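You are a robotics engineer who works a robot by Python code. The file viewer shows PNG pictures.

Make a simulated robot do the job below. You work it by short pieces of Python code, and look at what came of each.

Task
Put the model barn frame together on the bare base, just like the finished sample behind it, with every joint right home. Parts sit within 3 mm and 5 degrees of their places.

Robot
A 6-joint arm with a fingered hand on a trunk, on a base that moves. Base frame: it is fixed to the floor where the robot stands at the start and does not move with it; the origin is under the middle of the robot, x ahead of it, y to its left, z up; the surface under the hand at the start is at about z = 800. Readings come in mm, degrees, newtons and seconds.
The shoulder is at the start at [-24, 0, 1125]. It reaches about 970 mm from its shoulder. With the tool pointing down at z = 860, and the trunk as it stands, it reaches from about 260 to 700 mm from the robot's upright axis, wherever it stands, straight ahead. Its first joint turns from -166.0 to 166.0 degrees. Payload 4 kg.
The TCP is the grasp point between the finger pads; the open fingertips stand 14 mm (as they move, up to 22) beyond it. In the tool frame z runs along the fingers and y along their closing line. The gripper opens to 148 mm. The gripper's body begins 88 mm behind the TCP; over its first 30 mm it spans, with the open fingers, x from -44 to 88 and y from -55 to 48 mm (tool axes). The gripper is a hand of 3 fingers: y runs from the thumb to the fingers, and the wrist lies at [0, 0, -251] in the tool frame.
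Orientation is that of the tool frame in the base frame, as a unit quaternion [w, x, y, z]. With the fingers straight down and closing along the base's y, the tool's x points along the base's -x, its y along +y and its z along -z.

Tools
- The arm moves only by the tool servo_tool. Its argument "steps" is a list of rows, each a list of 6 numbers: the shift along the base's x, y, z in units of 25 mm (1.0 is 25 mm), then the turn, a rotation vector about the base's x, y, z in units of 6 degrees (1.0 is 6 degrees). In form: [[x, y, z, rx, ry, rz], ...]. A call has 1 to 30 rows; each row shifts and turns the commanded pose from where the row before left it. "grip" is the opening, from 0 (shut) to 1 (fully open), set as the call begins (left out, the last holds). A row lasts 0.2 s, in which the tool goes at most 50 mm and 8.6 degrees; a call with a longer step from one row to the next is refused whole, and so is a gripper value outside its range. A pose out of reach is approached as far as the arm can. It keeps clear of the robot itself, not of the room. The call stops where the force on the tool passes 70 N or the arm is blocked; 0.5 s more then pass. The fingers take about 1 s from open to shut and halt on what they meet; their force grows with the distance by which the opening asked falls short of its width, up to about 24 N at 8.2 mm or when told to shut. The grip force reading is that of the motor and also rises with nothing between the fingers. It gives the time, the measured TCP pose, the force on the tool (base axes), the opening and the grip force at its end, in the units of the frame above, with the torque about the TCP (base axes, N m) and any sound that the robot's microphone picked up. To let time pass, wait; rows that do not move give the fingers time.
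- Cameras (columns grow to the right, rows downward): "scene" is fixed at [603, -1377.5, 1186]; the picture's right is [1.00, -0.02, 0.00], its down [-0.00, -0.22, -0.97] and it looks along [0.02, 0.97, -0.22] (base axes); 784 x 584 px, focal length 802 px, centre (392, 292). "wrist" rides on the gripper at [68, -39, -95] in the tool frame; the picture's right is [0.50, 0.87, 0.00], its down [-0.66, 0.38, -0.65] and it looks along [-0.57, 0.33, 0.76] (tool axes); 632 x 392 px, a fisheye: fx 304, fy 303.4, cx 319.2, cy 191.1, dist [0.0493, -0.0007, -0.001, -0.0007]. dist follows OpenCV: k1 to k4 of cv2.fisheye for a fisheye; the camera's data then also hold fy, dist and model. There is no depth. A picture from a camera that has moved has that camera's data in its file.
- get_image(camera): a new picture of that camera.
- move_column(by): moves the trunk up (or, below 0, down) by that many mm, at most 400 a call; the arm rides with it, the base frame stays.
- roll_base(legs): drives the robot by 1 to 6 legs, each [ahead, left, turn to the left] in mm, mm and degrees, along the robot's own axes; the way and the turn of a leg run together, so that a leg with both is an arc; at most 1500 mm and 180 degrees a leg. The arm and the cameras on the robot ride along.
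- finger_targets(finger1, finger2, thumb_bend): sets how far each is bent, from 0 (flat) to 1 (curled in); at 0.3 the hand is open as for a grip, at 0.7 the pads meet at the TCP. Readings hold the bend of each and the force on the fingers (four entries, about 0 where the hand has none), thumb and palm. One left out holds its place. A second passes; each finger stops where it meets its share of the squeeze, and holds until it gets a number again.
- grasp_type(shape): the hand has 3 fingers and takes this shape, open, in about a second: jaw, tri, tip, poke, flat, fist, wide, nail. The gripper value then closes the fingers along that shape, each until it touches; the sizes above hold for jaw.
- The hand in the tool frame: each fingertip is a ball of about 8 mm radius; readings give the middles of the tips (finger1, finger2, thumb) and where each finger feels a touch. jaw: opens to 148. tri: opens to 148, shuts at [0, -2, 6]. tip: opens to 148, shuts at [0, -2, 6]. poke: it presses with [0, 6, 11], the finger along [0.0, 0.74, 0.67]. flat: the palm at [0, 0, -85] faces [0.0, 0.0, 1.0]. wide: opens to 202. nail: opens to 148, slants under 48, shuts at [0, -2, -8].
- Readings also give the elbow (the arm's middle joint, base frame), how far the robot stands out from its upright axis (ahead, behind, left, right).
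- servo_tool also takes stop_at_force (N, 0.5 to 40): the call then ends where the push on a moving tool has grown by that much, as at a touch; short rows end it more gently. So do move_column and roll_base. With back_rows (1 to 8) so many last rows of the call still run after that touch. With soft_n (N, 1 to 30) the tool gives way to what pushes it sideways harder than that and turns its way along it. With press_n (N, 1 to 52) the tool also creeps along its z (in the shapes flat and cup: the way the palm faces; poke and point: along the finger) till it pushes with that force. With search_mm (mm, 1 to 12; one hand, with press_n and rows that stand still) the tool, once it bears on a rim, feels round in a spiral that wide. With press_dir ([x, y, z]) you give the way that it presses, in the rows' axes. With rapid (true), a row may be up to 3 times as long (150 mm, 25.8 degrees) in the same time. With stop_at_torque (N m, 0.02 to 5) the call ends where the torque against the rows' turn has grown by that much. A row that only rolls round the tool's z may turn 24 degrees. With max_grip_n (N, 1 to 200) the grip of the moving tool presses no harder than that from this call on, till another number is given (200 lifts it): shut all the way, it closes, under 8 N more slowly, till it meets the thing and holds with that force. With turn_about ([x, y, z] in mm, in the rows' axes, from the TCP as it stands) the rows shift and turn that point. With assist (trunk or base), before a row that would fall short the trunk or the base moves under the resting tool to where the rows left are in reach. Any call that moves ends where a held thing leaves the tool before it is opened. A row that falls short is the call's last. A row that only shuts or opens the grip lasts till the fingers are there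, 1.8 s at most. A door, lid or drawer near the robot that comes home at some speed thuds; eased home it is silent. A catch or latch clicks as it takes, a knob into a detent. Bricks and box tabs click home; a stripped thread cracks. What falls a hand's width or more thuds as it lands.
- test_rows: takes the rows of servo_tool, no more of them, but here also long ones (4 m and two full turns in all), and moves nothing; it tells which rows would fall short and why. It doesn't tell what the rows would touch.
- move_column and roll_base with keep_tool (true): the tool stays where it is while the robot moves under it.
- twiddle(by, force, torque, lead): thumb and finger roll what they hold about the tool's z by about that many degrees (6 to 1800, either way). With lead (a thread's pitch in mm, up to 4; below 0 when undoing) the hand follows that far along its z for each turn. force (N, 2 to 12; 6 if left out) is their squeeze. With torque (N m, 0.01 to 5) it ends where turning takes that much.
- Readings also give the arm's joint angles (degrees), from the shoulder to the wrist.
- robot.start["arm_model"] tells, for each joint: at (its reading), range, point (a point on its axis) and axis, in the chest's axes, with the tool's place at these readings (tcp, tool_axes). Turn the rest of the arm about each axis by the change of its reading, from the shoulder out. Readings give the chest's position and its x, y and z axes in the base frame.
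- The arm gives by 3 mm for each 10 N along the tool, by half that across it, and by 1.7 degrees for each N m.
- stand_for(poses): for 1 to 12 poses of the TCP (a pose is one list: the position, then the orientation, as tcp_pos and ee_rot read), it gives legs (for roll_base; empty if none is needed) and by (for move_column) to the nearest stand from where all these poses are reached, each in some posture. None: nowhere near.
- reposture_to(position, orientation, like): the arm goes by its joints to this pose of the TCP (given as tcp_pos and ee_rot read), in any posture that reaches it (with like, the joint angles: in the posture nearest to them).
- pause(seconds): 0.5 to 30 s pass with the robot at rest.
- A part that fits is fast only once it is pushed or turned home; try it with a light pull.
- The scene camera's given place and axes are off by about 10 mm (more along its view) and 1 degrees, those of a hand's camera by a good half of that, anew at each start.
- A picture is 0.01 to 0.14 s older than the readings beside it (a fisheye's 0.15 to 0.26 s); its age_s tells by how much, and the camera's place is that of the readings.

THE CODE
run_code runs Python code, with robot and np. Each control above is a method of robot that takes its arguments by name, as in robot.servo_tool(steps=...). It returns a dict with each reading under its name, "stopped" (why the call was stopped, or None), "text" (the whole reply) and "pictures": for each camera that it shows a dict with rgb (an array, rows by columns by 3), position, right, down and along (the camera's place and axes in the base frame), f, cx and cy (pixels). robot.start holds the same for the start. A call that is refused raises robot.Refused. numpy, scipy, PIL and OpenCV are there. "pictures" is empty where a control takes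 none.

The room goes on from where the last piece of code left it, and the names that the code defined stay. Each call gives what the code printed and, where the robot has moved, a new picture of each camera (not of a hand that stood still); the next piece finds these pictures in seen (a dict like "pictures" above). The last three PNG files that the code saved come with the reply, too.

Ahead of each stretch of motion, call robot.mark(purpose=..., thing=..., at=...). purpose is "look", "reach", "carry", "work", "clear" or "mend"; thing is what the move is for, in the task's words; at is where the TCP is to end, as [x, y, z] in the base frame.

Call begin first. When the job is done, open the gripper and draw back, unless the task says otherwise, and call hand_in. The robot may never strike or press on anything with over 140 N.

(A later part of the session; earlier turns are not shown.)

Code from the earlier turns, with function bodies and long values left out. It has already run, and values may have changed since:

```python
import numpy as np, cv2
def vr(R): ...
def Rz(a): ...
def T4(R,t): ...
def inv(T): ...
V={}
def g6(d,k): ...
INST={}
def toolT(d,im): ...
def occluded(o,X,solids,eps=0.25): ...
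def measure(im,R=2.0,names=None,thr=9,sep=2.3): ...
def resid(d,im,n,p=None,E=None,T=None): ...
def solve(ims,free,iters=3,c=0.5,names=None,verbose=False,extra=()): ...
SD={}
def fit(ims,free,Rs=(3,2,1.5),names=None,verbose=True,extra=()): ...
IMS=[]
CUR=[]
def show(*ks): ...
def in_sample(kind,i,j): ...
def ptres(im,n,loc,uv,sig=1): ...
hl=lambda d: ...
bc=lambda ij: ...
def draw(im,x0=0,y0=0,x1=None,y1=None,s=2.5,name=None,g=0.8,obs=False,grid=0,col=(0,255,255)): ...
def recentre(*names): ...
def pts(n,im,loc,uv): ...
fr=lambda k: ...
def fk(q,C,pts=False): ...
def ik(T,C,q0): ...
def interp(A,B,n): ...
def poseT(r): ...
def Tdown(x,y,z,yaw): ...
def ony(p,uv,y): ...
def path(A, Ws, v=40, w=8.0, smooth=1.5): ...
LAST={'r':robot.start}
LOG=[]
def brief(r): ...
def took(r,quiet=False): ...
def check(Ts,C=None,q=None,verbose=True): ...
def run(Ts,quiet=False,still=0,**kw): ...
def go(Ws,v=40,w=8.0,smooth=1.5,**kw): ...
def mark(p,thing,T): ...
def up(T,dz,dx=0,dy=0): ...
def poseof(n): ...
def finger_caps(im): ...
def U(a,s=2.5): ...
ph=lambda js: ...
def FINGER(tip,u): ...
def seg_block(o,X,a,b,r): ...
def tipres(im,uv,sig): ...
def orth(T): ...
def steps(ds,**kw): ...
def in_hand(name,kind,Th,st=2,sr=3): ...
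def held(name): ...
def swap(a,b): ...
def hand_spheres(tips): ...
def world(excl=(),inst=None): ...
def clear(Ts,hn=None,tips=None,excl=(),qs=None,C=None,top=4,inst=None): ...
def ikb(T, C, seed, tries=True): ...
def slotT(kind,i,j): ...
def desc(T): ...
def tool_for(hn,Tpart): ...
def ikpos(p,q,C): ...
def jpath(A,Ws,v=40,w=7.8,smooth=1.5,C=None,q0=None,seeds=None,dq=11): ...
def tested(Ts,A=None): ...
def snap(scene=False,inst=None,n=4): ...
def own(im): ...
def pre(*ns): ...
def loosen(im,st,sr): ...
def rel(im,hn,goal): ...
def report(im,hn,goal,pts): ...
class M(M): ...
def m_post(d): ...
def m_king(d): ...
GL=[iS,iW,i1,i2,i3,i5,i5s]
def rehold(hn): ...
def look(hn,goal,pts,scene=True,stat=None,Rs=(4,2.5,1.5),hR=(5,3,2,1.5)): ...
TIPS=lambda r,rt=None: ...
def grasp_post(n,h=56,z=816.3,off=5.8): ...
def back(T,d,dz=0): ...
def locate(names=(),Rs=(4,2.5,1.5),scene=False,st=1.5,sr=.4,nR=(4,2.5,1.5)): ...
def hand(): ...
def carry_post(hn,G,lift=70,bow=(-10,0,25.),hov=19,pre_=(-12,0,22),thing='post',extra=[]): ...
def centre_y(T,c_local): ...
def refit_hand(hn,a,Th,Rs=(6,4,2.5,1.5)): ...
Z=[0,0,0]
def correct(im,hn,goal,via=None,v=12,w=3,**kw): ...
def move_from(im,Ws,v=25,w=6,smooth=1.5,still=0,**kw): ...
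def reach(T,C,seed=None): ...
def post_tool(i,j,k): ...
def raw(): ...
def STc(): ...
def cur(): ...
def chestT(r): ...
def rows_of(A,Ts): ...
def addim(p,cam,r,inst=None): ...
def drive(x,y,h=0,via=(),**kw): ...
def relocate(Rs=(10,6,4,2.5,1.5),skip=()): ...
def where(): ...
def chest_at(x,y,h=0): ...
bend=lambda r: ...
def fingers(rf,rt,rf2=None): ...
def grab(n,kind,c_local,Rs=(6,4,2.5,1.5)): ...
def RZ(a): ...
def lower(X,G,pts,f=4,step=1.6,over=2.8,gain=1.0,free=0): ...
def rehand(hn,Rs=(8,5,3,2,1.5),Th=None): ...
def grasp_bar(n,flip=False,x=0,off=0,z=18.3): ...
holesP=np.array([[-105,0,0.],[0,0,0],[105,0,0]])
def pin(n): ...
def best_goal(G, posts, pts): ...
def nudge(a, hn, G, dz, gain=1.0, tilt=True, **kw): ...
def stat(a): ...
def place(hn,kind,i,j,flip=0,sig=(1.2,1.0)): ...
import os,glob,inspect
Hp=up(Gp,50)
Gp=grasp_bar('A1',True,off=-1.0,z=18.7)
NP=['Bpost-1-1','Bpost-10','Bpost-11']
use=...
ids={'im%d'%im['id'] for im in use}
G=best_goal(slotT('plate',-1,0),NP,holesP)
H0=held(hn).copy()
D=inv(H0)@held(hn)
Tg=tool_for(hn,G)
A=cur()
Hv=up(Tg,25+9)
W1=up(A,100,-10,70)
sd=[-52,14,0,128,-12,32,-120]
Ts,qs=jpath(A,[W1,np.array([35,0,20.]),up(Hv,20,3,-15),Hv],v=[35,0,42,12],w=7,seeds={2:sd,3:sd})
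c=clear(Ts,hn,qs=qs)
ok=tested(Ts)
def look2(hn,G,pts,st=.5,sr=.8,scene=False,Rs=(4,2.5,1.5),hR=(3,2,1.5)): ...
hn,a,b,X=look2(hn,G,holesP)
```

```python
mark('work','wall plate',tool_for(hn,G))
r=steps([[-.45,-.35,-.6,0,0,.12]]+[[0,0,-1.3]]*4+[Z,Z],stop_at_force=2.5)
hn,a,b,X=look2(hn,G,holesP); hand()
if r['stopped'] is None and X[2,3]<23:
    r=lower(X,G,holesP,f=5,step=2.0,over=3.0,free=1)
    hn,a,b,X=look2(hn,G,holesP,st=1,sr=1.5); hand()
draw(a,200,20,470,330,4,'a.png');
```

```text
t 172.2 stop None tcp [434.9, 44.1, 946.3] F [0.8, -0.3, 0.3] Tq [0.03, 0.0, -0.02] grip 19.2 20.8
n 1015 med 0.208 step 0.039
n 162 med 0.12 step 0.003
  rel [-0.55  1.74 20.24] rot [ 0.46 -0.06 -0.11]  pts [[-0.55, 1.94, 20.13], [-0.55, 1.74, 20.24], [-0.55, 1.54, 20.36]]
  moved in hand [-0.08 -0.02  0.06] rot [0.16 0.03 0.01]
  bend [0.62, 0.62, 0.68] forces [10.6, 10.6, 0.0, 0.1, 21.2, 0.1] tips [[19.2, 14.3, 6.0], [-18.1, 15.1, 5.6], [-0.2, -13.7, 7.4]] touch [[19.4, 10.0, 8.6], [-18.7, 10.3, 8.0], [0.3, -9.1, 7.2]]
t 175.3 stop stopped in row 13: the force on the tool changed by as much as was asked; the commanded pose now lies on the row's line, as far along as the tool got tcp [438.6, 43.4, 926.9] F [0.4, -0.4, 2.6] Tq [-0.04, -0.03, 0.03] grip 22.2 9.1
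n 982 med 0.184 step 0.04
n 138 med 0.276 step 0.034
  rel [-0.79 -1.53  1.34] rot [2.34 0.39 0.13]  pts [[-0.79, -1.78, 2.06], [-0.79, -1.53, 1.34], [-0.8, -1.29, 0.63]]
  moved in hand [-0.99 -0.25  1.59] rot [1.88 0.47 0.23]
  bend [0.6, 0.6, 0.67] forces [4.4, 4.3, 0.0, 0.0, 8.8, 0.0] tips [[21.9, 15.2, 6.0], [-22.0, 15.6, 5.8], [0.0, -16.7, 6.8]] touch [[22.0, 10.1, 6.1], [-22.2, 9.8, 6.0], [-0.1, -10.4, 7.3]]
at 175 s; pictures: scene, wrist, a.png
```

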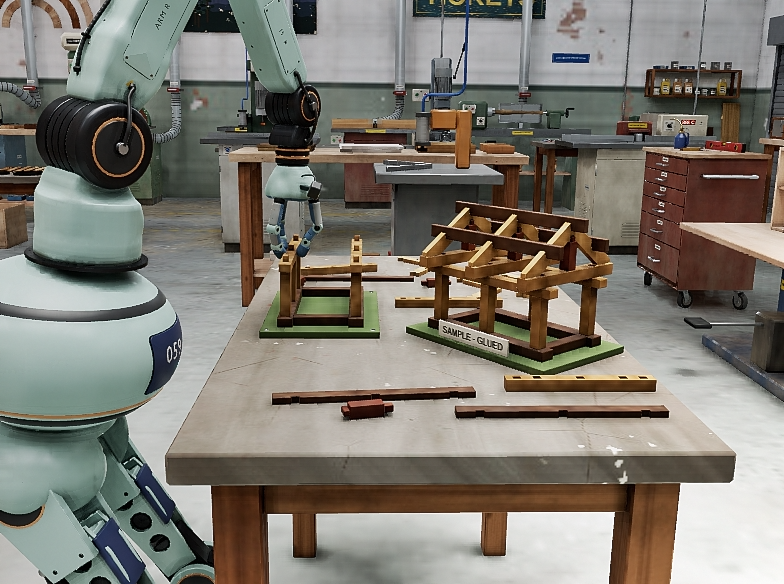

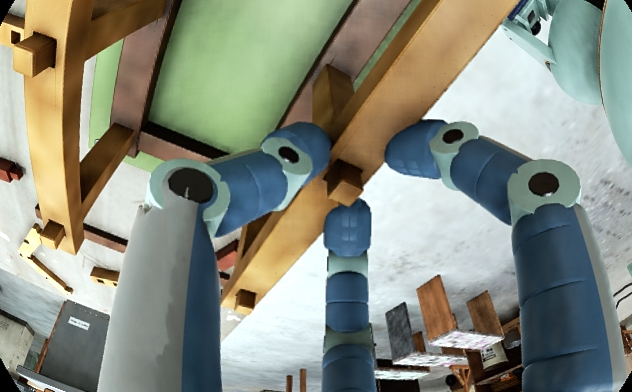

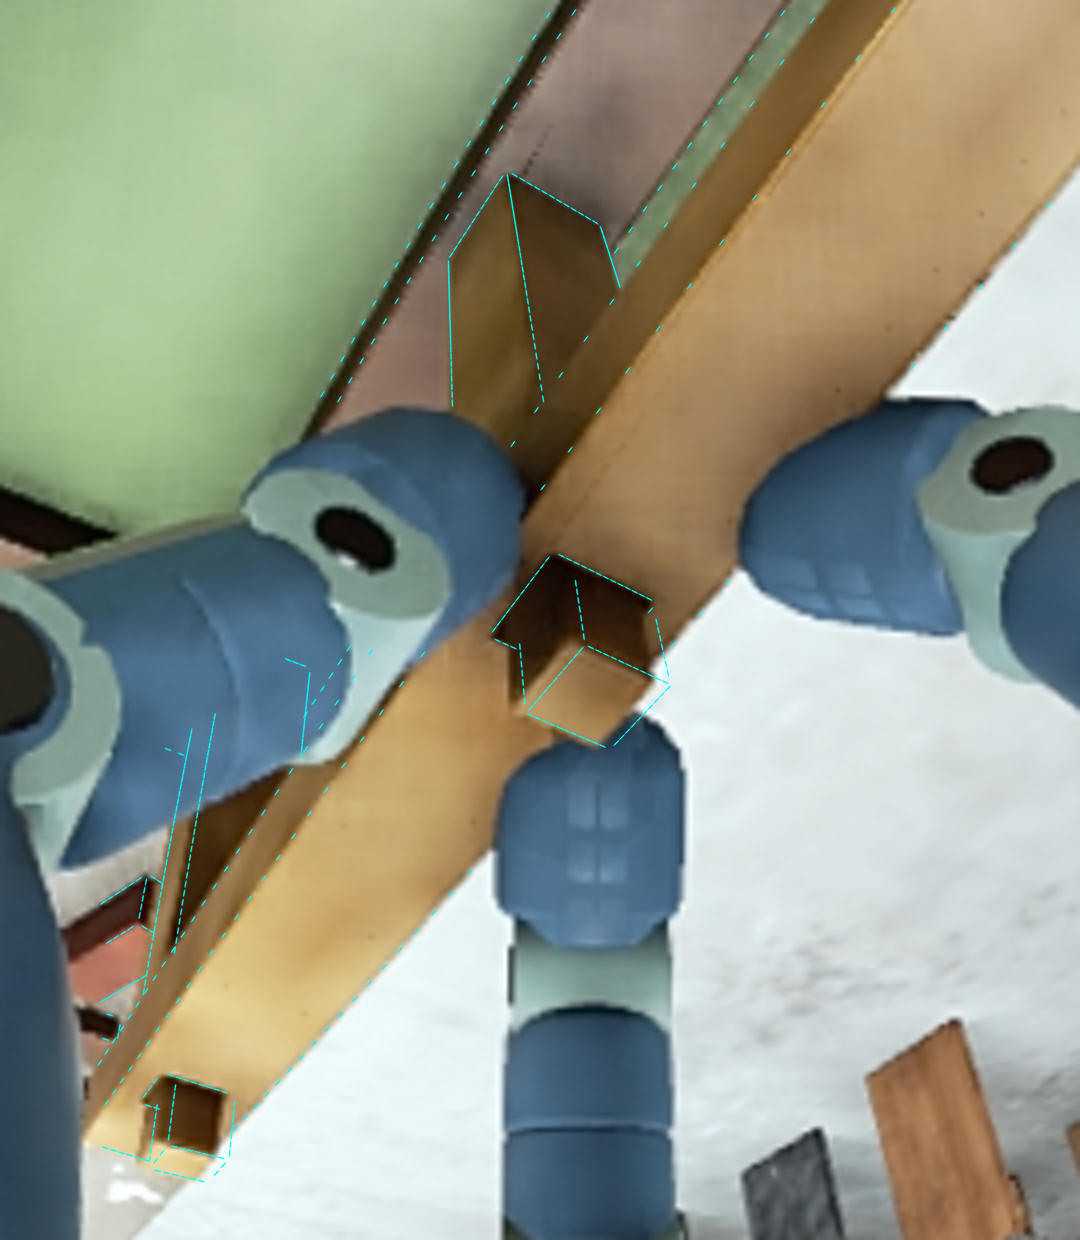

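```python
mark('clear','wall plate',up(cur(),30))
r=fingers(42,26)
n=place(hn,'plate',-1,0); a=locate([n]); draw(a,name='a.png',s=2)
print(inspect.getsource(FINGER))
Gp=grasp_bar('T1',True,off=-1.0,z=19.2); Hp=up(Gp,50); print(reach(Hp,chestT(LAST['r'])),reach(Gp,chestT(LAST['r'])))
A=cur(); Ts,qs=jpath(A,[up(A,35),np.array([-30,-130,25.]),up(Hp,30,-15,-20),Hp],v=[20,0,48,20]); c=clear(Ts[1:],qs=qs[1:]); ok=tested(Ts+[Gp]); clear([Gp],excl=['T1'])
print(np.array([np.r_[T[:3,3],T[:3,2]*100] for T in Ts[::2]]).round())
```

```text
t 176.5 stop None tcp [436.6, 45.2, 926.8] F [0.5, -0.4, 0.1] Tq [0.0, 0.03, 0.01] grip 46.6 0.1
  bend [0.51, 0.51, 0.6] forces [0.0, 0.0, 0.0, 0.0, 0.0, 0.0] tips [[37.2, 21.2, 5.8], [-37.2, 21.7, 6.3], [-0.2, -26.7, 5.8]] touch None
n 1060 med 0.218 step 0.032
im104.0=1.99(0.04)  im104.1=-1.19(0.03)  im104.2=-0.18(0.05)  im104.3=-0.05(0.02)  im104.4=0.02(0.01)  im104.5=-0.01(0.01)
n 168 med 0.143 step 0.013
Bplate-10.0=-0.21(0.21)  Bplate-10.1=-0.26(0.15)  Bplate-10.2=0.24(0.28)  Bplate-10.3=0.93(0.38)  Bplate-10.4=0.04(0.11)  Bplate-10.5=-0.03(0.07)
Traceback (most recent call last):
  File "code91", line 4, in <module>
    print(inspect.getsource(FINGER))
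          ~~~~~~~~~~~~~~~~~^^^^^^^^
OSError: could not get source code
at 177 s; pictures: scene, wrist, a.png
```

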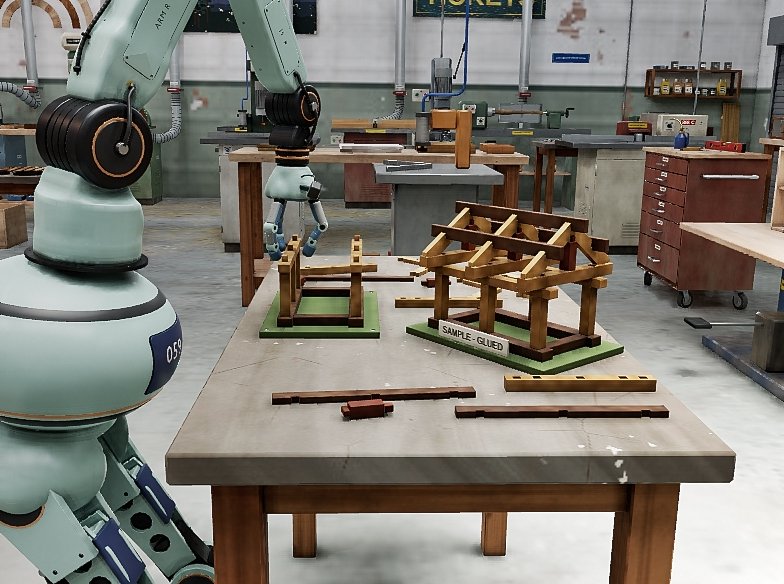

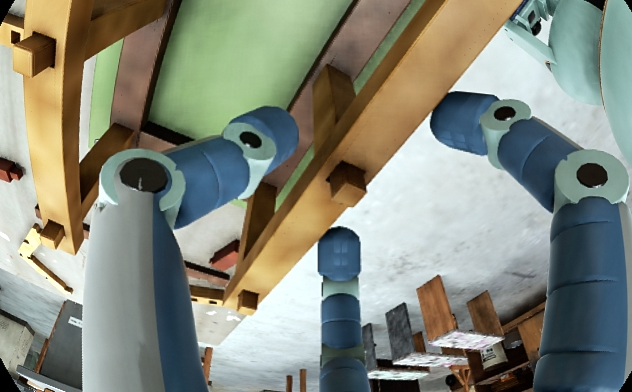

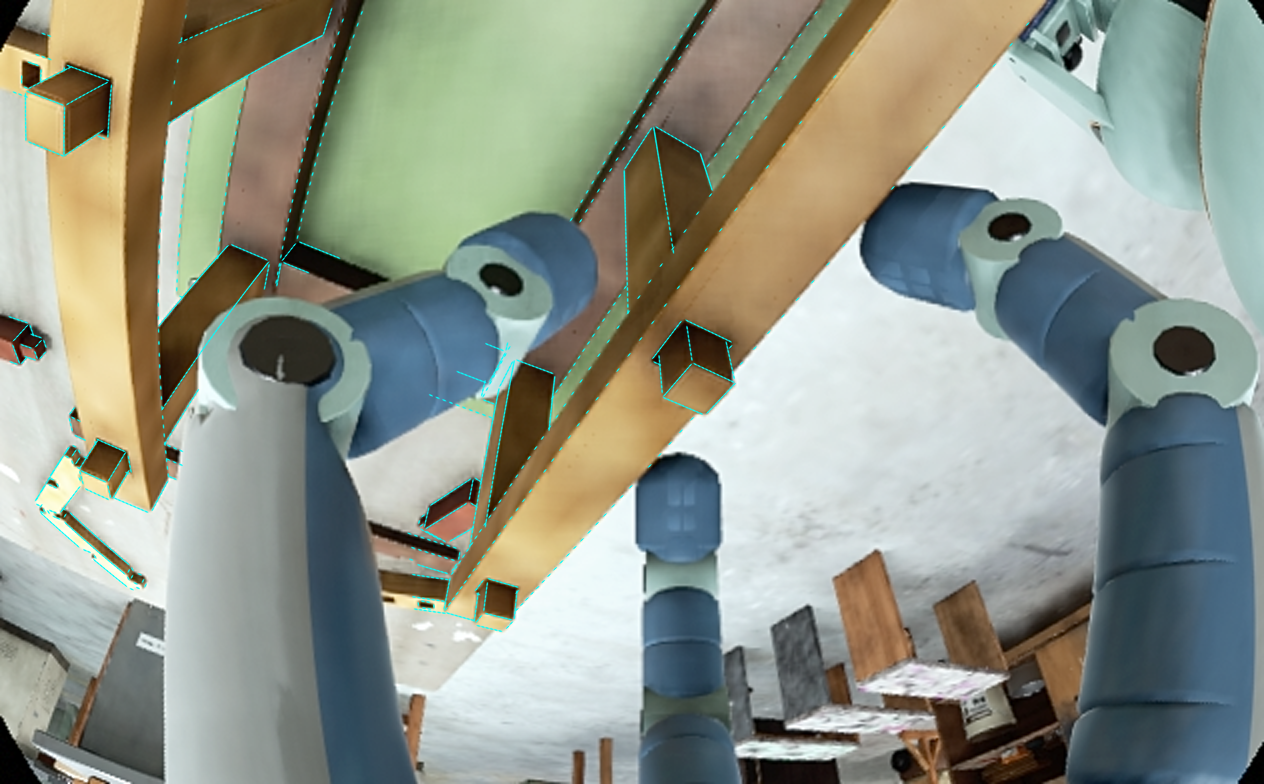

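```python
pin('Bplate-10'); GL.append(a)
for r_ in (15,25,42): print(r_,[(np.round(p,0).tolist(),np.round(q,0).tolist(),w) for p,q,w in FINGER(np.array([0,-r_,6.]),np.array([0,-1.,0]))])
Gp=grasp_bar('T1',True,off=-1.0,z=19.2); Hp=up(Gp,50); print(reach(Hp,chestT(LAST['r'])),reach(Gp,chestT(LAST['r'])))
A=cur(); Ts,qs=jpath(A,[up(A,35),np.array([-40,-80,30.]),up(Hp,30,-15,-25),Hp],v=[20,0,48,20]); c=clear(Ts[1:],qs=qs[1:]); ok=tested(Ts+[Gp]); clear([Gp],excl=['T1'])
print(np.array([np.r_[T[:3,3],T[:3,2]*100] for T in Ts[::2]]).round())
```

```text
15 [([0.0, -38.0, -89.0], [0.0, -46.0, -36.0], 11.5), ([0.0, -46.0, -36.0], [0.0, -31.0, -6.0], 10.8), ([0.0, -31.0, -6.0], [0.0, -15.0, 6.0], 10.3)]
25 [([0.0, -38.0, -89.0], [0.0, -53.0, -37.0], 11.5), ([0.0, -53.0, -37.0], [0.0, -41.0, -6.0], 10.8), ([0.0, -41.0, -6.0], [0.0, -25.0, 6.0], 10.3)]
42 [([0.0, -38.0, -89.0], [0.0, -62.0, -41.0], 11.5), ([0.0, -62.0, -41.0], [0.0, -56.0, -8.0], 10.8), ([0.0, -56.0, -8.0], [0.0, -42.0, 6.0], 10.3)]
[[8, 59, 0, 50, 1, 64, -100]] [[8, 63, 0, 49, 1, 60, -100]]
  rows 20 min [ -51.    8.    0.   50.   -9.   32. -124.] max [  10.   59.    0.  130.    1.   64. -100.] end [   8.   59.    0.   50.    1.   64. -100.]
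  clear: Bplate-10-f22 15.8 @0, Bpost-10-th2 16.2 @0, Bpost-1-1-f12 20.8 @2, Stie0-1-f21 26.8 @13
  test: every row is in reach
  clear: table-f22 3.4 @0, smp-f12 12.7 @0, U2-th1 34.1 @0, Spurlin-10-wr 44.0 @0
[[ 436.   46.  933.   -3.    0. -100.]
 [ 444.   26.  962.   -4.   -1. -100.]
 [ 476.  -47.  966.   -7.   -5. -100.]
 [ 511. -112.  967.  -11.   -6.  -99.]
 [ 554. -175.  966.  -14.   -6.  -99.]
 [ 614. -241.  959.  -16.   -4.  -99.]
 [ 688. -298.  945.  -15.   -2.  -99.]
 [ 772. -338.  925.  -10.   -1. -100.]
 [ 852. -358.  900.   -2.   -0. -100.]
 [ 875. -341.  873.   -0.    0. -100.]]
at 177 s; pictures: scene, wrist
```

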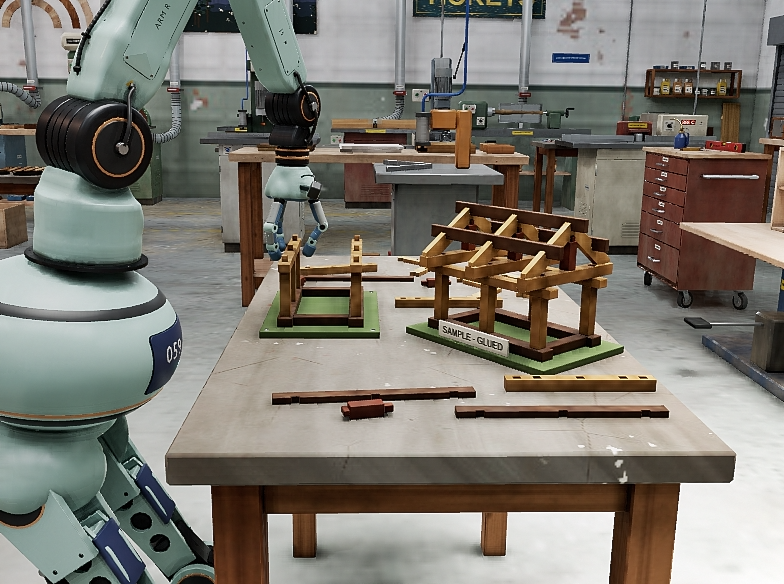

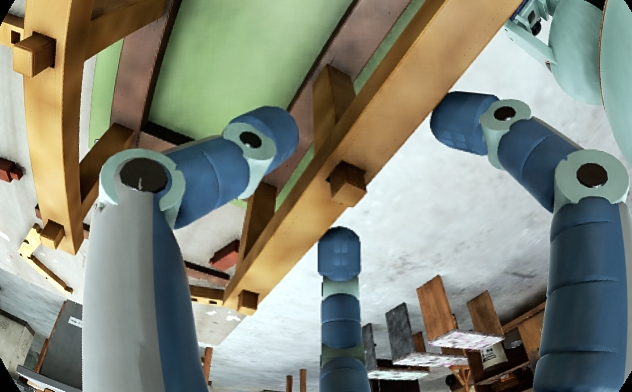

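```python
A=cur(); Ts,qs=jpath(A,[up(A,38),np.array([-40,-95,35.]),up(Hp,30,-15,-25),Hp],v=[20,0,48,20]); c=clear(Ts[1:],qs=qs[1:]); ok=tested(Ts+[Gp])
if ok and c>10:
    mark('reach','tie beam',Gp); r=run(Ts,still=2); a=locate(['T1'],Rs=(6,4,2.5,1.5),nR=(6,4,2.5,1.5)); GL.append(a); draw(a,name='a.png',s=2)
```

```text
rows 21 min [ -51.    7.    0.   50.   -9.   32. -124.] max [  10.   59.    0.  131.    1.   64. -100.] end [   8.   59.    0.   50.    1.   64. -100.]
  clear: Bplate-10-f22 14.7 @0, Bpost-10-th2 15.4 @0, Bpost-1-1-f12 25.8 @3, Stie0-1-f21 32.1 @13
  test: every row is in reach
t 181.2 stop None tcp [879.1, -337.8, 868.9] F [0.0, 0.0, 0.2] Tq [0.0, 0.02, -0.03] grip 46.5 0.0
n 719 med 0.142 step 0.002
im105.0=-0.44(0.09)  im105.1=-0.87(0.10)  im105.2=-0.72(0.08)  im105.3=-0.01(0.04)  im105.4=0.23(0.05)  im105.5=0.07(0.03)
n 255 med 0.162 step 0.002
T1.x=877.80(0.04)  T1.y=-335.56(0.03)  T1.a=1.75(0.03)
at 181 s; pictures: scene, wrist, a.png
```

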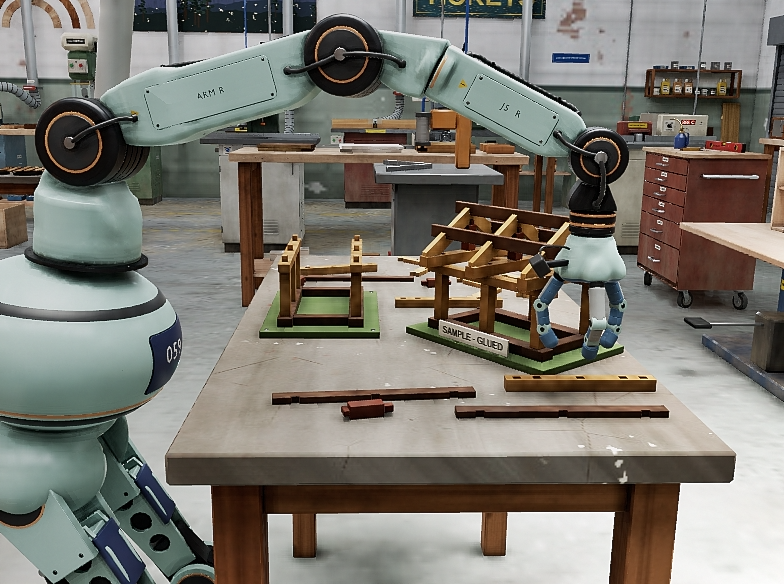

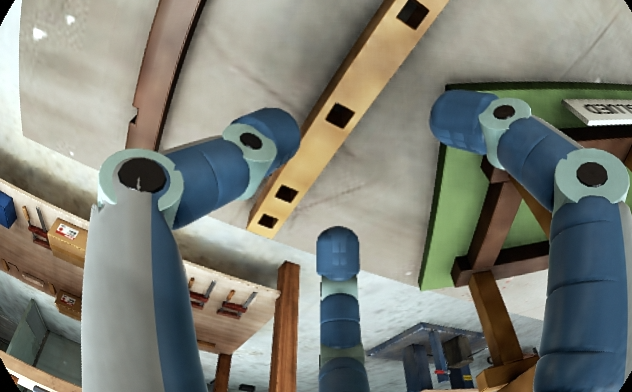

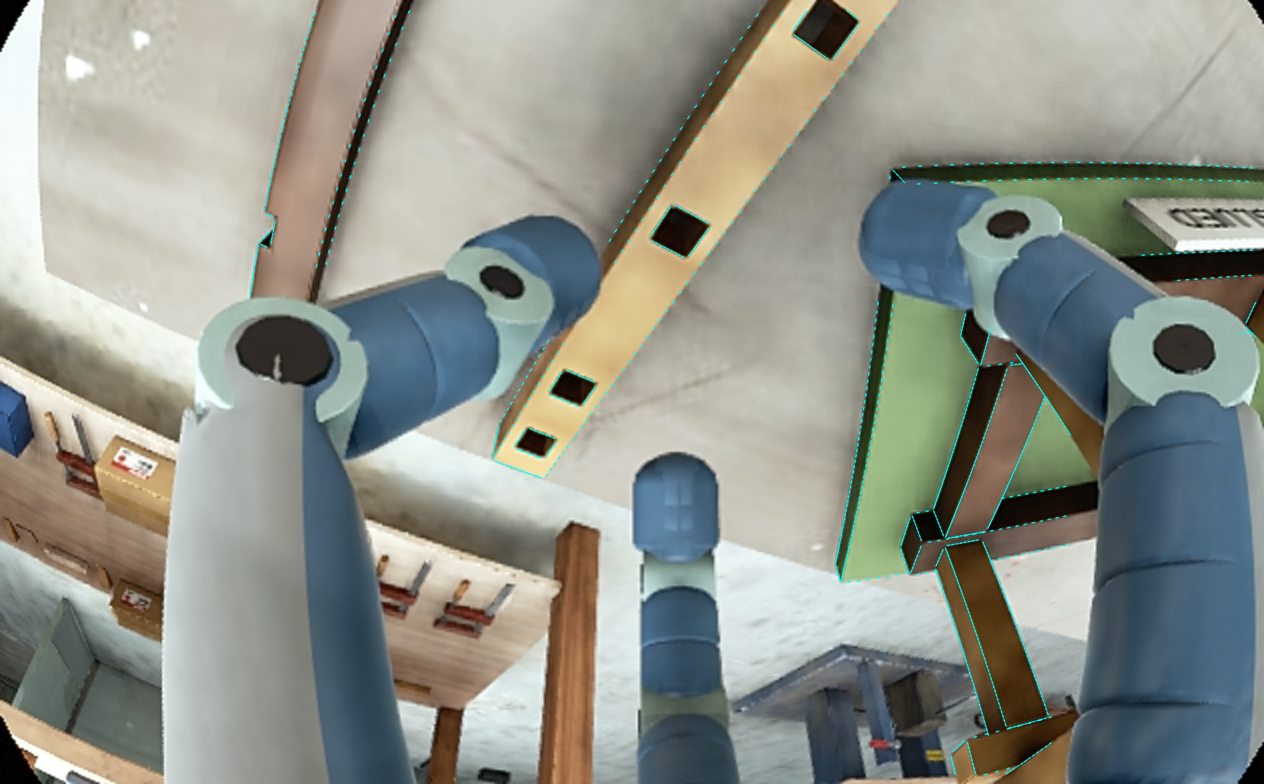

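```python
Gp=grasp_bar('T1',True,off=-1.0,z=19.3)
r=move_from(a,[up(Gp,12),Gp],v=[28,10]); r=fingers(24,11)
hn,a=grab('T1','tie',[0,0,9]); print(desc(toolT(V,a)))
tieP=np.array([[-60,0,0.],[60,0,0]])
def tie_goal(j):
    G=slotT('tie',0,j); return best_goal(G,[f'Bpost-1{j}',f'Bpost1{j}'],tieP)
G=tie_goal(-1); Tg=tool_for(hn,G); print(desc(Tg),reach(Tg,chestT(LAST['r'])))
mark('carry','tie beam',up(Tg,20)); H0=held(hn).copy()
r=go([up(cur(),26,-2,-5)],v=13,still=2); hand()
hn,a=rehand(hn,Rs=(5,3,2,1.5)); D=inv(H0)@held(hn); print(desc(D))
Tg=tool_for(hn,G); A=cur(); Hv=up(Tg,11+9); W1=up(A,75,-120,-20)
Ts,qs=jpath(A,[W1,np.array([-70,-50,35.]),up(Hv,22,0,-12),Hv],v=[38,0,42,12],w=7); c=clear(Ts,hn,qs=qs,top=6); ok=tested(Ts)
print(np.array([np.r_[T[:3,3],T[:3,2]*100] for T in Ts[::2]]).round())
```

```text
t 182.5 stop None tcp [878.5, -336.1, 818.1] F [0.4, 0.0, 0.7] Tq [0.05, -0.01, 0.02] grip 46.5 0.0
t 183.7 stop None tcp [878.6, -336.1, 818.5] F [-0.1, 0.3, -0.1] Tq [0.0, -0.01, 0.0] grip 19.5 19.8
  bend [0.62, 0.62, 0.68] forces [9.8, 9.9, 0.0, 0.1, 19.7, 0.1] tips [[18.6, 14.7, 5.8], [-17.7, 14.8, 4.9], [-0.1, -13.6, 6.8]] touch [[18.5, 9.2, 8.7], [-18.8, 10.1, 9.3], [0.6, -9.7, 8.0]]
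n 420 med 0.125 step 0.001
im106.0=-0.51(0.08)  im106.1=-1.36(0.09)  im106.2=-0.32(0.05)  im106.3=-0.05(0.03)  im106.4=0.08(0.05)  im106.5=-0.02(0.04)
n 297 med 0.219 step 0.031
T1h47_.0=0.26(0.05)  T1h47_.1=0.21(0.08)  T1h47_.2=-0.33(0.09)  T1h47_.3=0.20(0.25)  T1h47_.4=-0.05(0.06)  T1h47_.5=-0.11(0.04)
[[-1.   -0.   -0.01  0.1 ]
 [-0.    1.   -0.    0.78]
 [ 0.01 -0.   -1.   19.47]]
[ 878.02 -335.77  818.24] rot [ -2.72 179.55   0.04]
  tenons [[0.09, 0.1], [-0.23, 0.16]]
[498.03 -58.53 941.04] rot [ -2.94 179.6   -0.27] [[-33, 10, 0, 133, -9, 30, -51]]
t 185.0 stop None tcp [876.7, -340.6, 845.4] F [-0.4, 0.7, -0.9] Tq [0.01, 0.02, 0.01] grip 19.4 21.3
  bend [0.62, 0.62, 0.68] forces [11.0, 10.9, 0.0, 0.0, 21.9, 0.0] tips [[18.6, 14.7, 5.8], [-17.7, 14.8, 4.9], [-0.1, -13.6, 6.8]] touch [[18.6, 11.3, 8.2], [-18.8, 11.4, 9.1], [0.0, -9.2, 8.0]]
n 287 med 0.225 step 0.029
T1h48_.0=-0.11(0.05)  T1h48_.1=-0.17(0.10)  T1h48_.2=0.37(0.09)  T1h48_.3=-1.17(0.30)  T1h48_.4=0.03(0.06)  T1h48_.5=0.04(0.04)
[[-1.   -0.   -0.01  0.21]
 [-0.    1.    0.02  0.61]
 [ 0.01  0.02 -1.   19.11]]
[-0.11 -0.17  0.37] rot [-1.17  0.03  0.04]
  rows 18 min [ -32.   -1.    0.   56.   -6.   33. -104.] max [ 12.  57.   0. 136.   2.  59. -54.] end [-32.   7.   0. 133.  -6.  33. -54.]
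  clear: Bpost1-1-held 11.5 @17, Bpost-1-1-held 11.5 @17, Bplate-10-held 20.0 @17, Bplate10-held 20.0 @17, table-held 32.3 @0, Bpost-1-1-f12 32.4 @17
  test: every row is in reach
[[ 864. -342.  851.    0.    0. -100.]
 [ 803. -352.  889.   -1.    0. -100.]
 [ 737. -356.  926.   -1.   -0. -100.]
 [ 661. -335.  953.   -5.   -1. -100.]
 [ 592. -296.  976.   -6.   -2. -100.]
 [ 536. -237.  990.   -4.   -2. -100.]
 [ 505. -161.  992.   -1.   -1. -100.]
 [ 498.  -82.  983.    0.    1. -100.]
 [ 498.  -61.  964.    1.    2. -100.]]
at 185 s; pictures: scene, wrist
```

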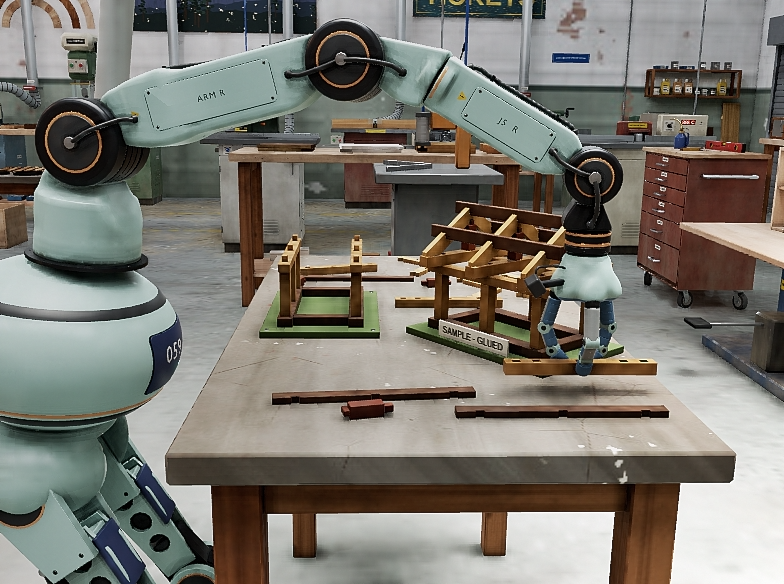

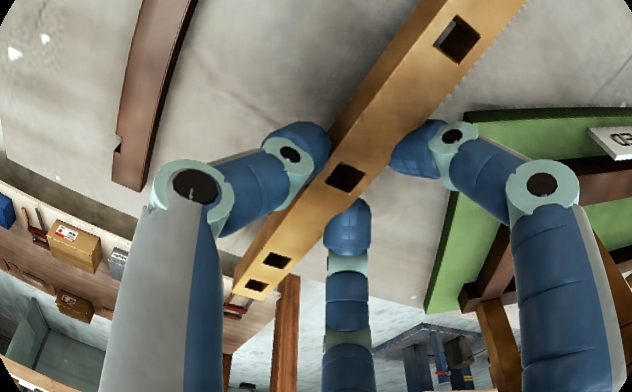

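```python
r=run(Ts,still=2); hand()
hn,a,b,X=look2(hn,G,tieP,Rs=(6,4,2.5,1.5)); GL.append(a)
fit([a],pre('Bpost1-1','Bpost-1-1'),Rs=(1.5,),names=['Bpost1-1','Bpost-1-1']); G=tie_goal(-1); X=report(a,hn,G,tieP)
draw(a,name='a.png',s=2)
if X[2,3]>15 and np.abs(X[:2,3]).max()<6:
    r=nudge(a,hn,G,13.5,gain=.9); hn,a,b,X=look2(hn,G,tieP); stat(a)
```

```text
t 189.1 stop None tcp [499.6, -60.1, 962.8] F [-0.5, -0.4, -0.6] Tq [0.03, -0.01, 0.01] grip 19.2 21.8
  bend [0.62, 0.62, 0.68] forces [10.9, 10.8, 0.1, 0.0, 21.6, 0.0] tips [[18.6, 14.7, 5.8], [-19.1, 14.4, 6.3], [-0.1, -13.6, 6.8]] touch [[19.0, 10.5, 8.1], [-18.6, 11.7, 9.4], [-0.3, -10.0, 7.5]]
n 2124 med 0.188 step 0.01
n 303 med 0.208 step 0.027
  rel [ 0.13 -0.54 20.61] rot [-0.41  0.44 -0.26]  pts [[0.13, -0.26, 21.07], [0.13, -0.81, 20.14]]
  moved in hand [0.21 0.06 0.2 ] rot [-0.05  0.05  0.01]
n 14 med 0.137 step 0.021
  tenons [[0.01, 0.0], [-0.03, -0.11]]
  rel [ 0.07 -0.35 20.61] rot [-0.41  0.44 -0.19]  pts [[0.07, -0.16, 21.07], [0.07, -0.55, 20.14]]
t 190.0 stop None tcp [500.1, -58.7, 954.5] F [0.8, 0.2, -0.4] Tq [-0.02, 0.01, 0.06] grip 19.2 21.4
n 1999 med 0.19 step 0.014
n 292 med 0.243 step 0.031
  rel [ 1.08  0.03 12.97] rot [-0.15 -0.11  0.29]  pts [[1.09, -0.27, 12.86], [1.08, 0.33, 13.09]]
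  moved in hand [ 0.02 -0.02 -0.04] rot [-0.28 -0.02 -0.03]
  cmd [-0.2   0.19 -7.11] [ 0.38 -0.39  0.17] err [ 1.01  0.06 -0.49] [ 0.17 -0.13  0.33] [-32.4, 8.2, 0.0, 133.4, -6.6, 30.9, -54.1]
at 190 s; pictures: scene, wrist, a.png
```

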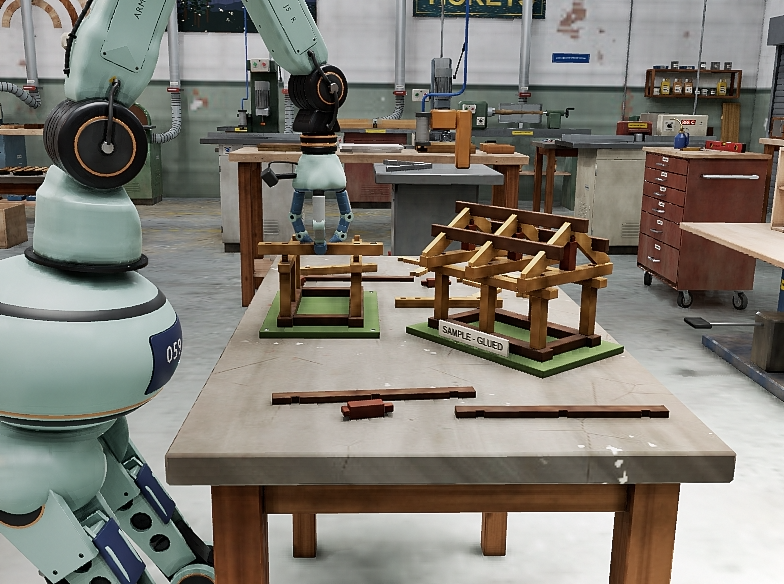

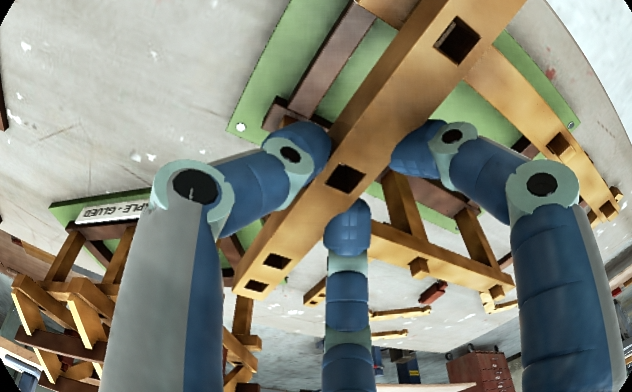

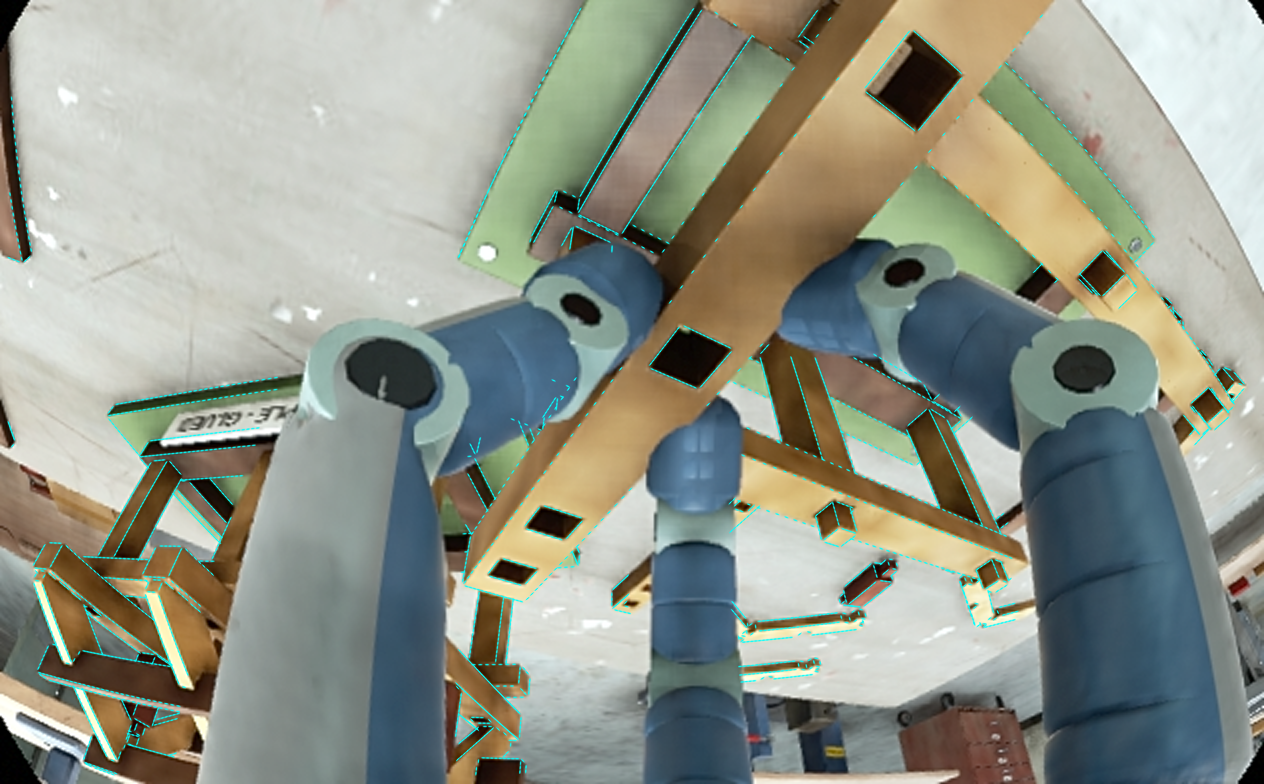

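```python
mark('work','tie beam',tool_for(hn,G))
r=steps([[-.9,0,-.5,0,0,-.2]]+[[0,0,-1.5]]*10,stop_at_force=4)
hn,a,b,X=look2(hn,G,tieP,st=1,sr=1.5); hand(); draw(a,name='a.png',s=2);
```

```text
t 192.9 stop stopped in row 11: the force on the tool changed by as much as was asked; the commanded pose now lies on the row's line, as far along as the tool got tcp [498.0, -58.2, 939.6] F [0.0, -0.5, 1.0] Tq [0.02, -0.01, 0.02] grip 19.2 22.0
n 1840 med 0.174 step 0.003
n 291 med 0.2 step 0.046
  rel [-0.38 -0.35 -0.09] rot [ 0.22  0.09 -0.03]  pts [[-0.38, -0.32, 0.01], [-0.38, -0.38, -0.19]]
  moved in hand [-0.11  0.01  0.26] rot [0.35 0.23 0.16]
  bend [0.62, 0.62, 0.68] forces [11.0, 11.2, 0.0, 0.0, 22.1, 0.0] tips [[18.6, 14.7, 5.8], [-17.9, 15.4, 6.0], [-0.1, -13.6, 6.8]] touch [[19.0, 11.1, 8.9], [-18.7, 10.2, 9.1], [0.1, -9.4, 6.8]]
at 193 s; pictures: scene, wrist, a.png
```

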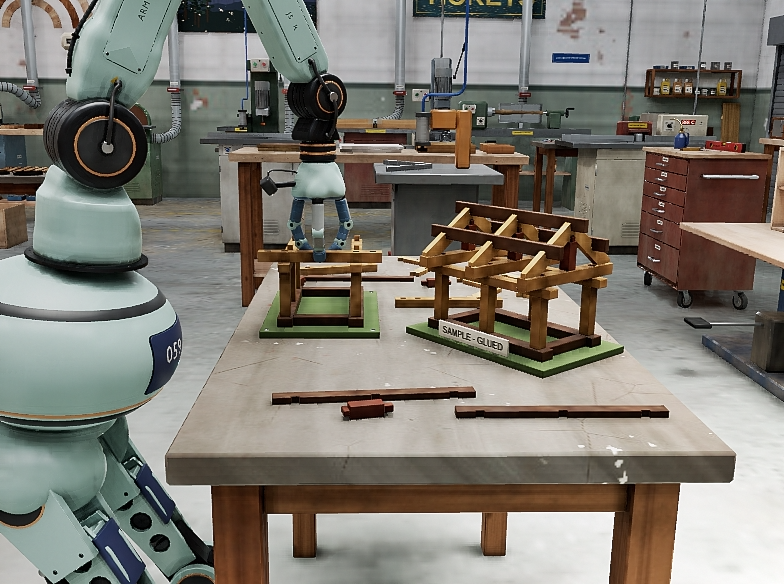

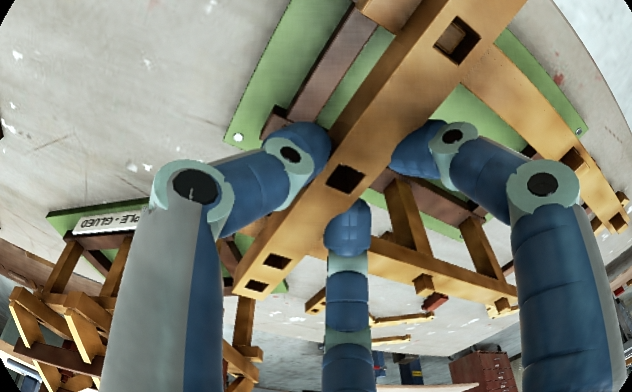

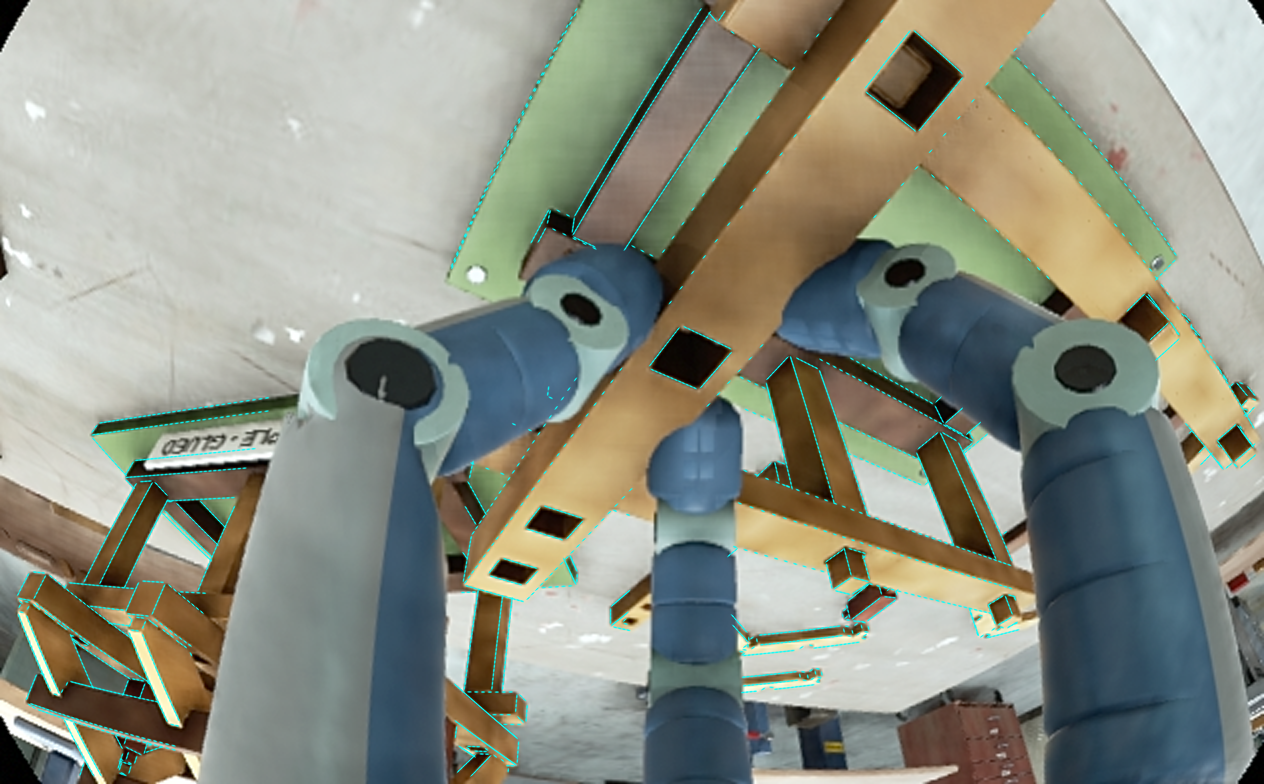

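```python
print(len(LOG),type(LOG[0]),list(LOG[0].keys()) if isinstance(LOG[0],dict) else LOG[0])
for im in IMS:
    if im['cam']!='wrist' or 'obs' not in im: continue
    T=toolT(V,im); r=im['r']
    if T[2,3]<822 and T[2,2]<-.9:
        print(im['id'],r['time_s'],'z-tz',round(T[2,3]-V['tz'],1),'read',round(r['tcp_pos'][2]-V['tz'],1),'F',r['force'] if 'force' in r else [v for k,v in r.items() if 'force' in k][0],'ff',r['finger forces'],'tips',r['fingertips'],'touch',r.get('touch'))
print(LAST['r']['text'])
```

```text
85 <class 'dict'> ['stopped', 'text', 'time_s', 'tcp_pos', 'ee_rot', 'force', 'wrist_torque', 'grip_width', 'finger_force', 'shape', 'bend', 'finger forces', 'fingertips', 'joint angles', 'elbow', "joints allow a turn about the tool's z of", 'trunk travel left (down, up)', 'robot x, y, heading', 'stands out', 'chest position', 'chest axes']
6 11.2 z-tz 18.1 read 17.2 F [0.0, 0.0, -0.7] ff [0.1, 14.3, 0.0, 0.1, 17.3, 0.0] tips [[5.6, 8.7, 2.9], [-5.6, 8.2, 2.2], [-0.4, -20.2, 4.9]] touch [None, [-4.2, 5.4, 3.5], [0.5, -15.2, 4.3]]
21 31.9 z-tz 17.6 read 16.9 F [0.1, -0.9, 0.1] ff [14.9, 0.1, 0.1, 0.0, 15.8, 0.0] tips [[5.4, 7.9, 1.0], [-5.8, 7.4, 0.7], [0.2, -20.2, 4.6]] touch [[2.9, 5.0, 3.4], None, [-0.3, -14.8, 5.0]]
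30 50.2 z-tz 18.3 read 18.3 F [-0.2, -1.2, 6.4] ff [11.3, 9.3, 0.0, 0.2, 20.2, 0.0] tips [[18.1, 16.6, 6.6], [-18.1, 16.2, 7.2], [0.0, -12.2, 7.2]] touch [[18.9, 10.3, 8.6], [-17.4, 11.0, 7.5], [0.1, -7.0, 8.7]]
49 76.5 z-tz 17.1 read 16.6 F [-1.0, 0.3, 0.6] ff [5.7, 6.4, 0.0, 0.0, 11.5, 0.0] tips [[9.4, 7.0, 5.2], [-7.9, 7.1, 4.8], [0.9, -21.0, 7.4]] touch [[9.3, 2.1, 5.5], [-8.8, 2.2, 8.9], [0.0, -15.4, 7.6]]
58 98.4 z-tz 17.3 read 18.7 F [-0.2, 2.8, 8.8] ff [7.8, 9.6, 0.0, 0.1, 8.6, 0.0] tips [[22.5, 17.7, 7.8], [-25.2, 15.6, 8.9], [-0.1, -13.0, 4.1]] touch [[23.0, 11.4, 10.8], [-27.0, 13.1, 12.9], [0.7, -7.2, 4.9]]
68 116.1 z-tz 19.4 read 20.4 F [0.2, -0.5, 0.2] ff [10.5, 10.3, 0.0, 0.0, 20.8, 0.0] tips [[19.2, 15.3, 5.9], [-19.5, 14.4, 6.1], [0.1, -14.0, 6.2]] touch [[18.4, 11.3, 8.7], [-18.5, 9.5, 8.1], [-0.1, -9.7, 6.5]]
83 144.5 z-tz 19.5 read 21.2 F [0.3, 0.7, -0.1] ff [5.4, 9.8, 0.0, 0.0, 15.4, 0.1] tips [[18.1, 15.0, 7.3], [-16.5, 13.2, 6.2], [0.0, -12.7, 5.4]] touch [[18.3, 10.9, 7.9], [-16.8, 9.2, 8.0], [-1.2, -8.7, 7.1]]
94 164.2 z-tz 18.8 read 20.7 F [-0.4, -0.2, -0.5] ff [10.4, 10.4, 0.0, 0.0, 21.0, 0.0] tips [[19.2, 14.3, 6.0], [-18.9, 15.3, 5.5], [-0.2, -13.7, 7.4]] touch [[19.3, 11.3, 8.7], [-18.6, 11.1, 9.3], [-0.5, -8.9, 7.3]]
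106 183.7 z-tz 19.1 read 19.4 F [-0.1, 0.3, -0.1] ff [9.8, 9.9, 0.0, 0.1, 19.7, 0.1] tips [[18.6, 14.7, 5.8], [-17.7, 14.8, 4.9], [-0.1, -13.6, 6.8]] touch [[18.5, 9.2, 8.7], [-18.8, 10.1, 9.3], [0.6, -9.7, 8.0]]
time_s: 192.9
tcp_pos: [498.0, -58.2, 939.6]
ee_rot: [0.006, -0.013, 1.0, 0.01]
force: [0.0, -0.5, 1.0]
wrist_torque: [0.02, -0.01, 0.02]
grip_width: 19.2
finger_force: 22.0
shape: fingers
bend: [0.62, 0.62, 0.68]
finger forces: [11.0, 11.2, 0.0, 0.0, 22.1, 0.0]
fingertips: [[18.6, 14.7, 5.8], [-17.9, 15.4, 6.0], [-0.1, -13.6, 6.8]]
touch: [[19.0, 11.1, 8.9], [-18.7, 10.2, 9.1], [0.1, -9.4, 6.8]]
joint angles: [-32.3, 10.0, 0.0, 134.1, -7.1, 28.4, -53.1]
elbow: [333.4, -190.4, 1471.2]
joints allow a turn about the tool's z of: [220.0, -120.0]
trunk travel left (down, up): [-275.0, 42.0]
robot x, y, heading: [226.1, -244.9, 0.6]
stands out: [331.0, 278.0, 350.0, 260.0]
chest position: [170.6, -246.0, 1128.6]
chest axes: [[0.9912, 0.0044, -0.1322], [-0.0044, 1.0, 0.0], [0.1322, 0.0006, 0.9912]]
stops so far: 1
stopped in row 11: the force on the tool changed by as much as was asked; the commanded pose now lies on the row's line, as far along as the tool got
at 193 s; pictures: none, as the robot has not moved
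```

```python
mark('clear','tie beam',up(cur(),30))
r=fingers(36,24)
n=place(hn,'tie',0,-1); a=locate([n]); pin(n); GL.append(a)
def king_tool(th=42,h=39.5,hc=13.,yc=7.5):
    s,c=np.sin(np.radians(th)),np.cos(np.radians(th)); R=np.array([[0,1,0],[s,0,c],[c,0,-s]]).T
    return T4(R,np.array([9-hc,0,h])-R@[0,yc,6.5])
Kt=king_tool(); C=chestT(LAST['r'])
Gp=poseof('K1')@Kt; print(Gp, reach(Gp,C)); clear([Gp],tips=TIPS(26,17),top=5); clear([Gp],tips=TIPS(16,17),excl=['K1'])
for az in (0,180):
    Tg=slotT('king',0,-1)@RZ(az)@Kt; print(desc(Tg),Tg[:3,2],reach(Tg,C)); clear([Tg],tips=TIPS(16,17)); clear([Tg],tips=TIPS(26,17))
```

```text
t 193.8 stop None tcp [498.0, -58.3, 939.5] F [0.2, -0.7, -0.1] Tq [-0.01, 0.01, -0.01] grip 40.6 0.1
  bend [0.54, 0.54, 0.61] forces [0.0, 0.0, 0.0, 0.0, 0.1, 0.1] tips [[31.9, 20.1, 6.4], [-31.7, 20.1, 5.6], [0.6, -25.3, 6.1]] touch None
n 1966 med 0.196 step 0.014
im114.0=-0.49(0.04)  im114.1=-1.28(0.05)  im114.2=-0.58(0.08)  im114.3=0.00(0.01)  im114.4=0.09(0.02)  im114.5=-0.03(0.01)
n 323 med 0.241 step 0.03
Btie0-1.0=-0.27(0.05)  Btie0-1.1=-0.05(0.08)  Btie0-1.2=-0.51(0.08)  Btie0-1.3=-0.06(0.24)  Btie0-1.4=0.02(0.06)  Btie0-1.5=-0.12(0.04)
[[   0.25   -0.72    0.65  569.12]
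 [  -0.97   -0.19    0.17 -443.71]
 [   0.     -0.67   -0.74  821.94]
 [   0.      0.      0.      1.  ]] [[48, 41, 0, 136, 118, 48, 0]]
  clear: table-f12 0.2 @0, K1-th2 2.3 @0, U1-f21 8.4 @0, U2-th2 104.7 @0, smp-th1 275.7 @0
  clear: table-f12 3.5 @0, U1-f21 15.9 @0, U2-th2 104.7 @0, smp-th1 275.7 @0
[484.27 -58.37 977.88] rot [ 97.56 100.58  44.78] [ 0.74  0.02 -0.67] []
  clear: Btie0-1-th1 8.3 @0, Bpost-1-1-th1 18.8 @0, Bplate-10-th1 27.5 @0, Bpost1-1-f12 66.8 @0
  clear: Btie0-1-th1 8.3 @0, Bpost-1-1-th1 18.8 @0, Bplate-10-th1 27.5 @0, Bpost1-1-f12 68.2 @0
[511.95 -57.52 977.88] rot [100.14 -97.13 -43.24] [-0.74 -0.02 -0.67] [[-21, 34, 0, 97, 12, 88, -165]]
  clear: Btie0-1-th1 8.3 @0, Bpost1-1-th1 18.8 @0, Bplate10-th1 27.6 @0, Sraft01-wr 37.3 @0
  clear: Btie0-1-th1 8.3 @0, Bpost1-1-th1 18.8 @0, Bplate10-th1 27.6 @0, Sraft01-wr 37.3 @0
at 194 s; pictures: scene, wrist
```

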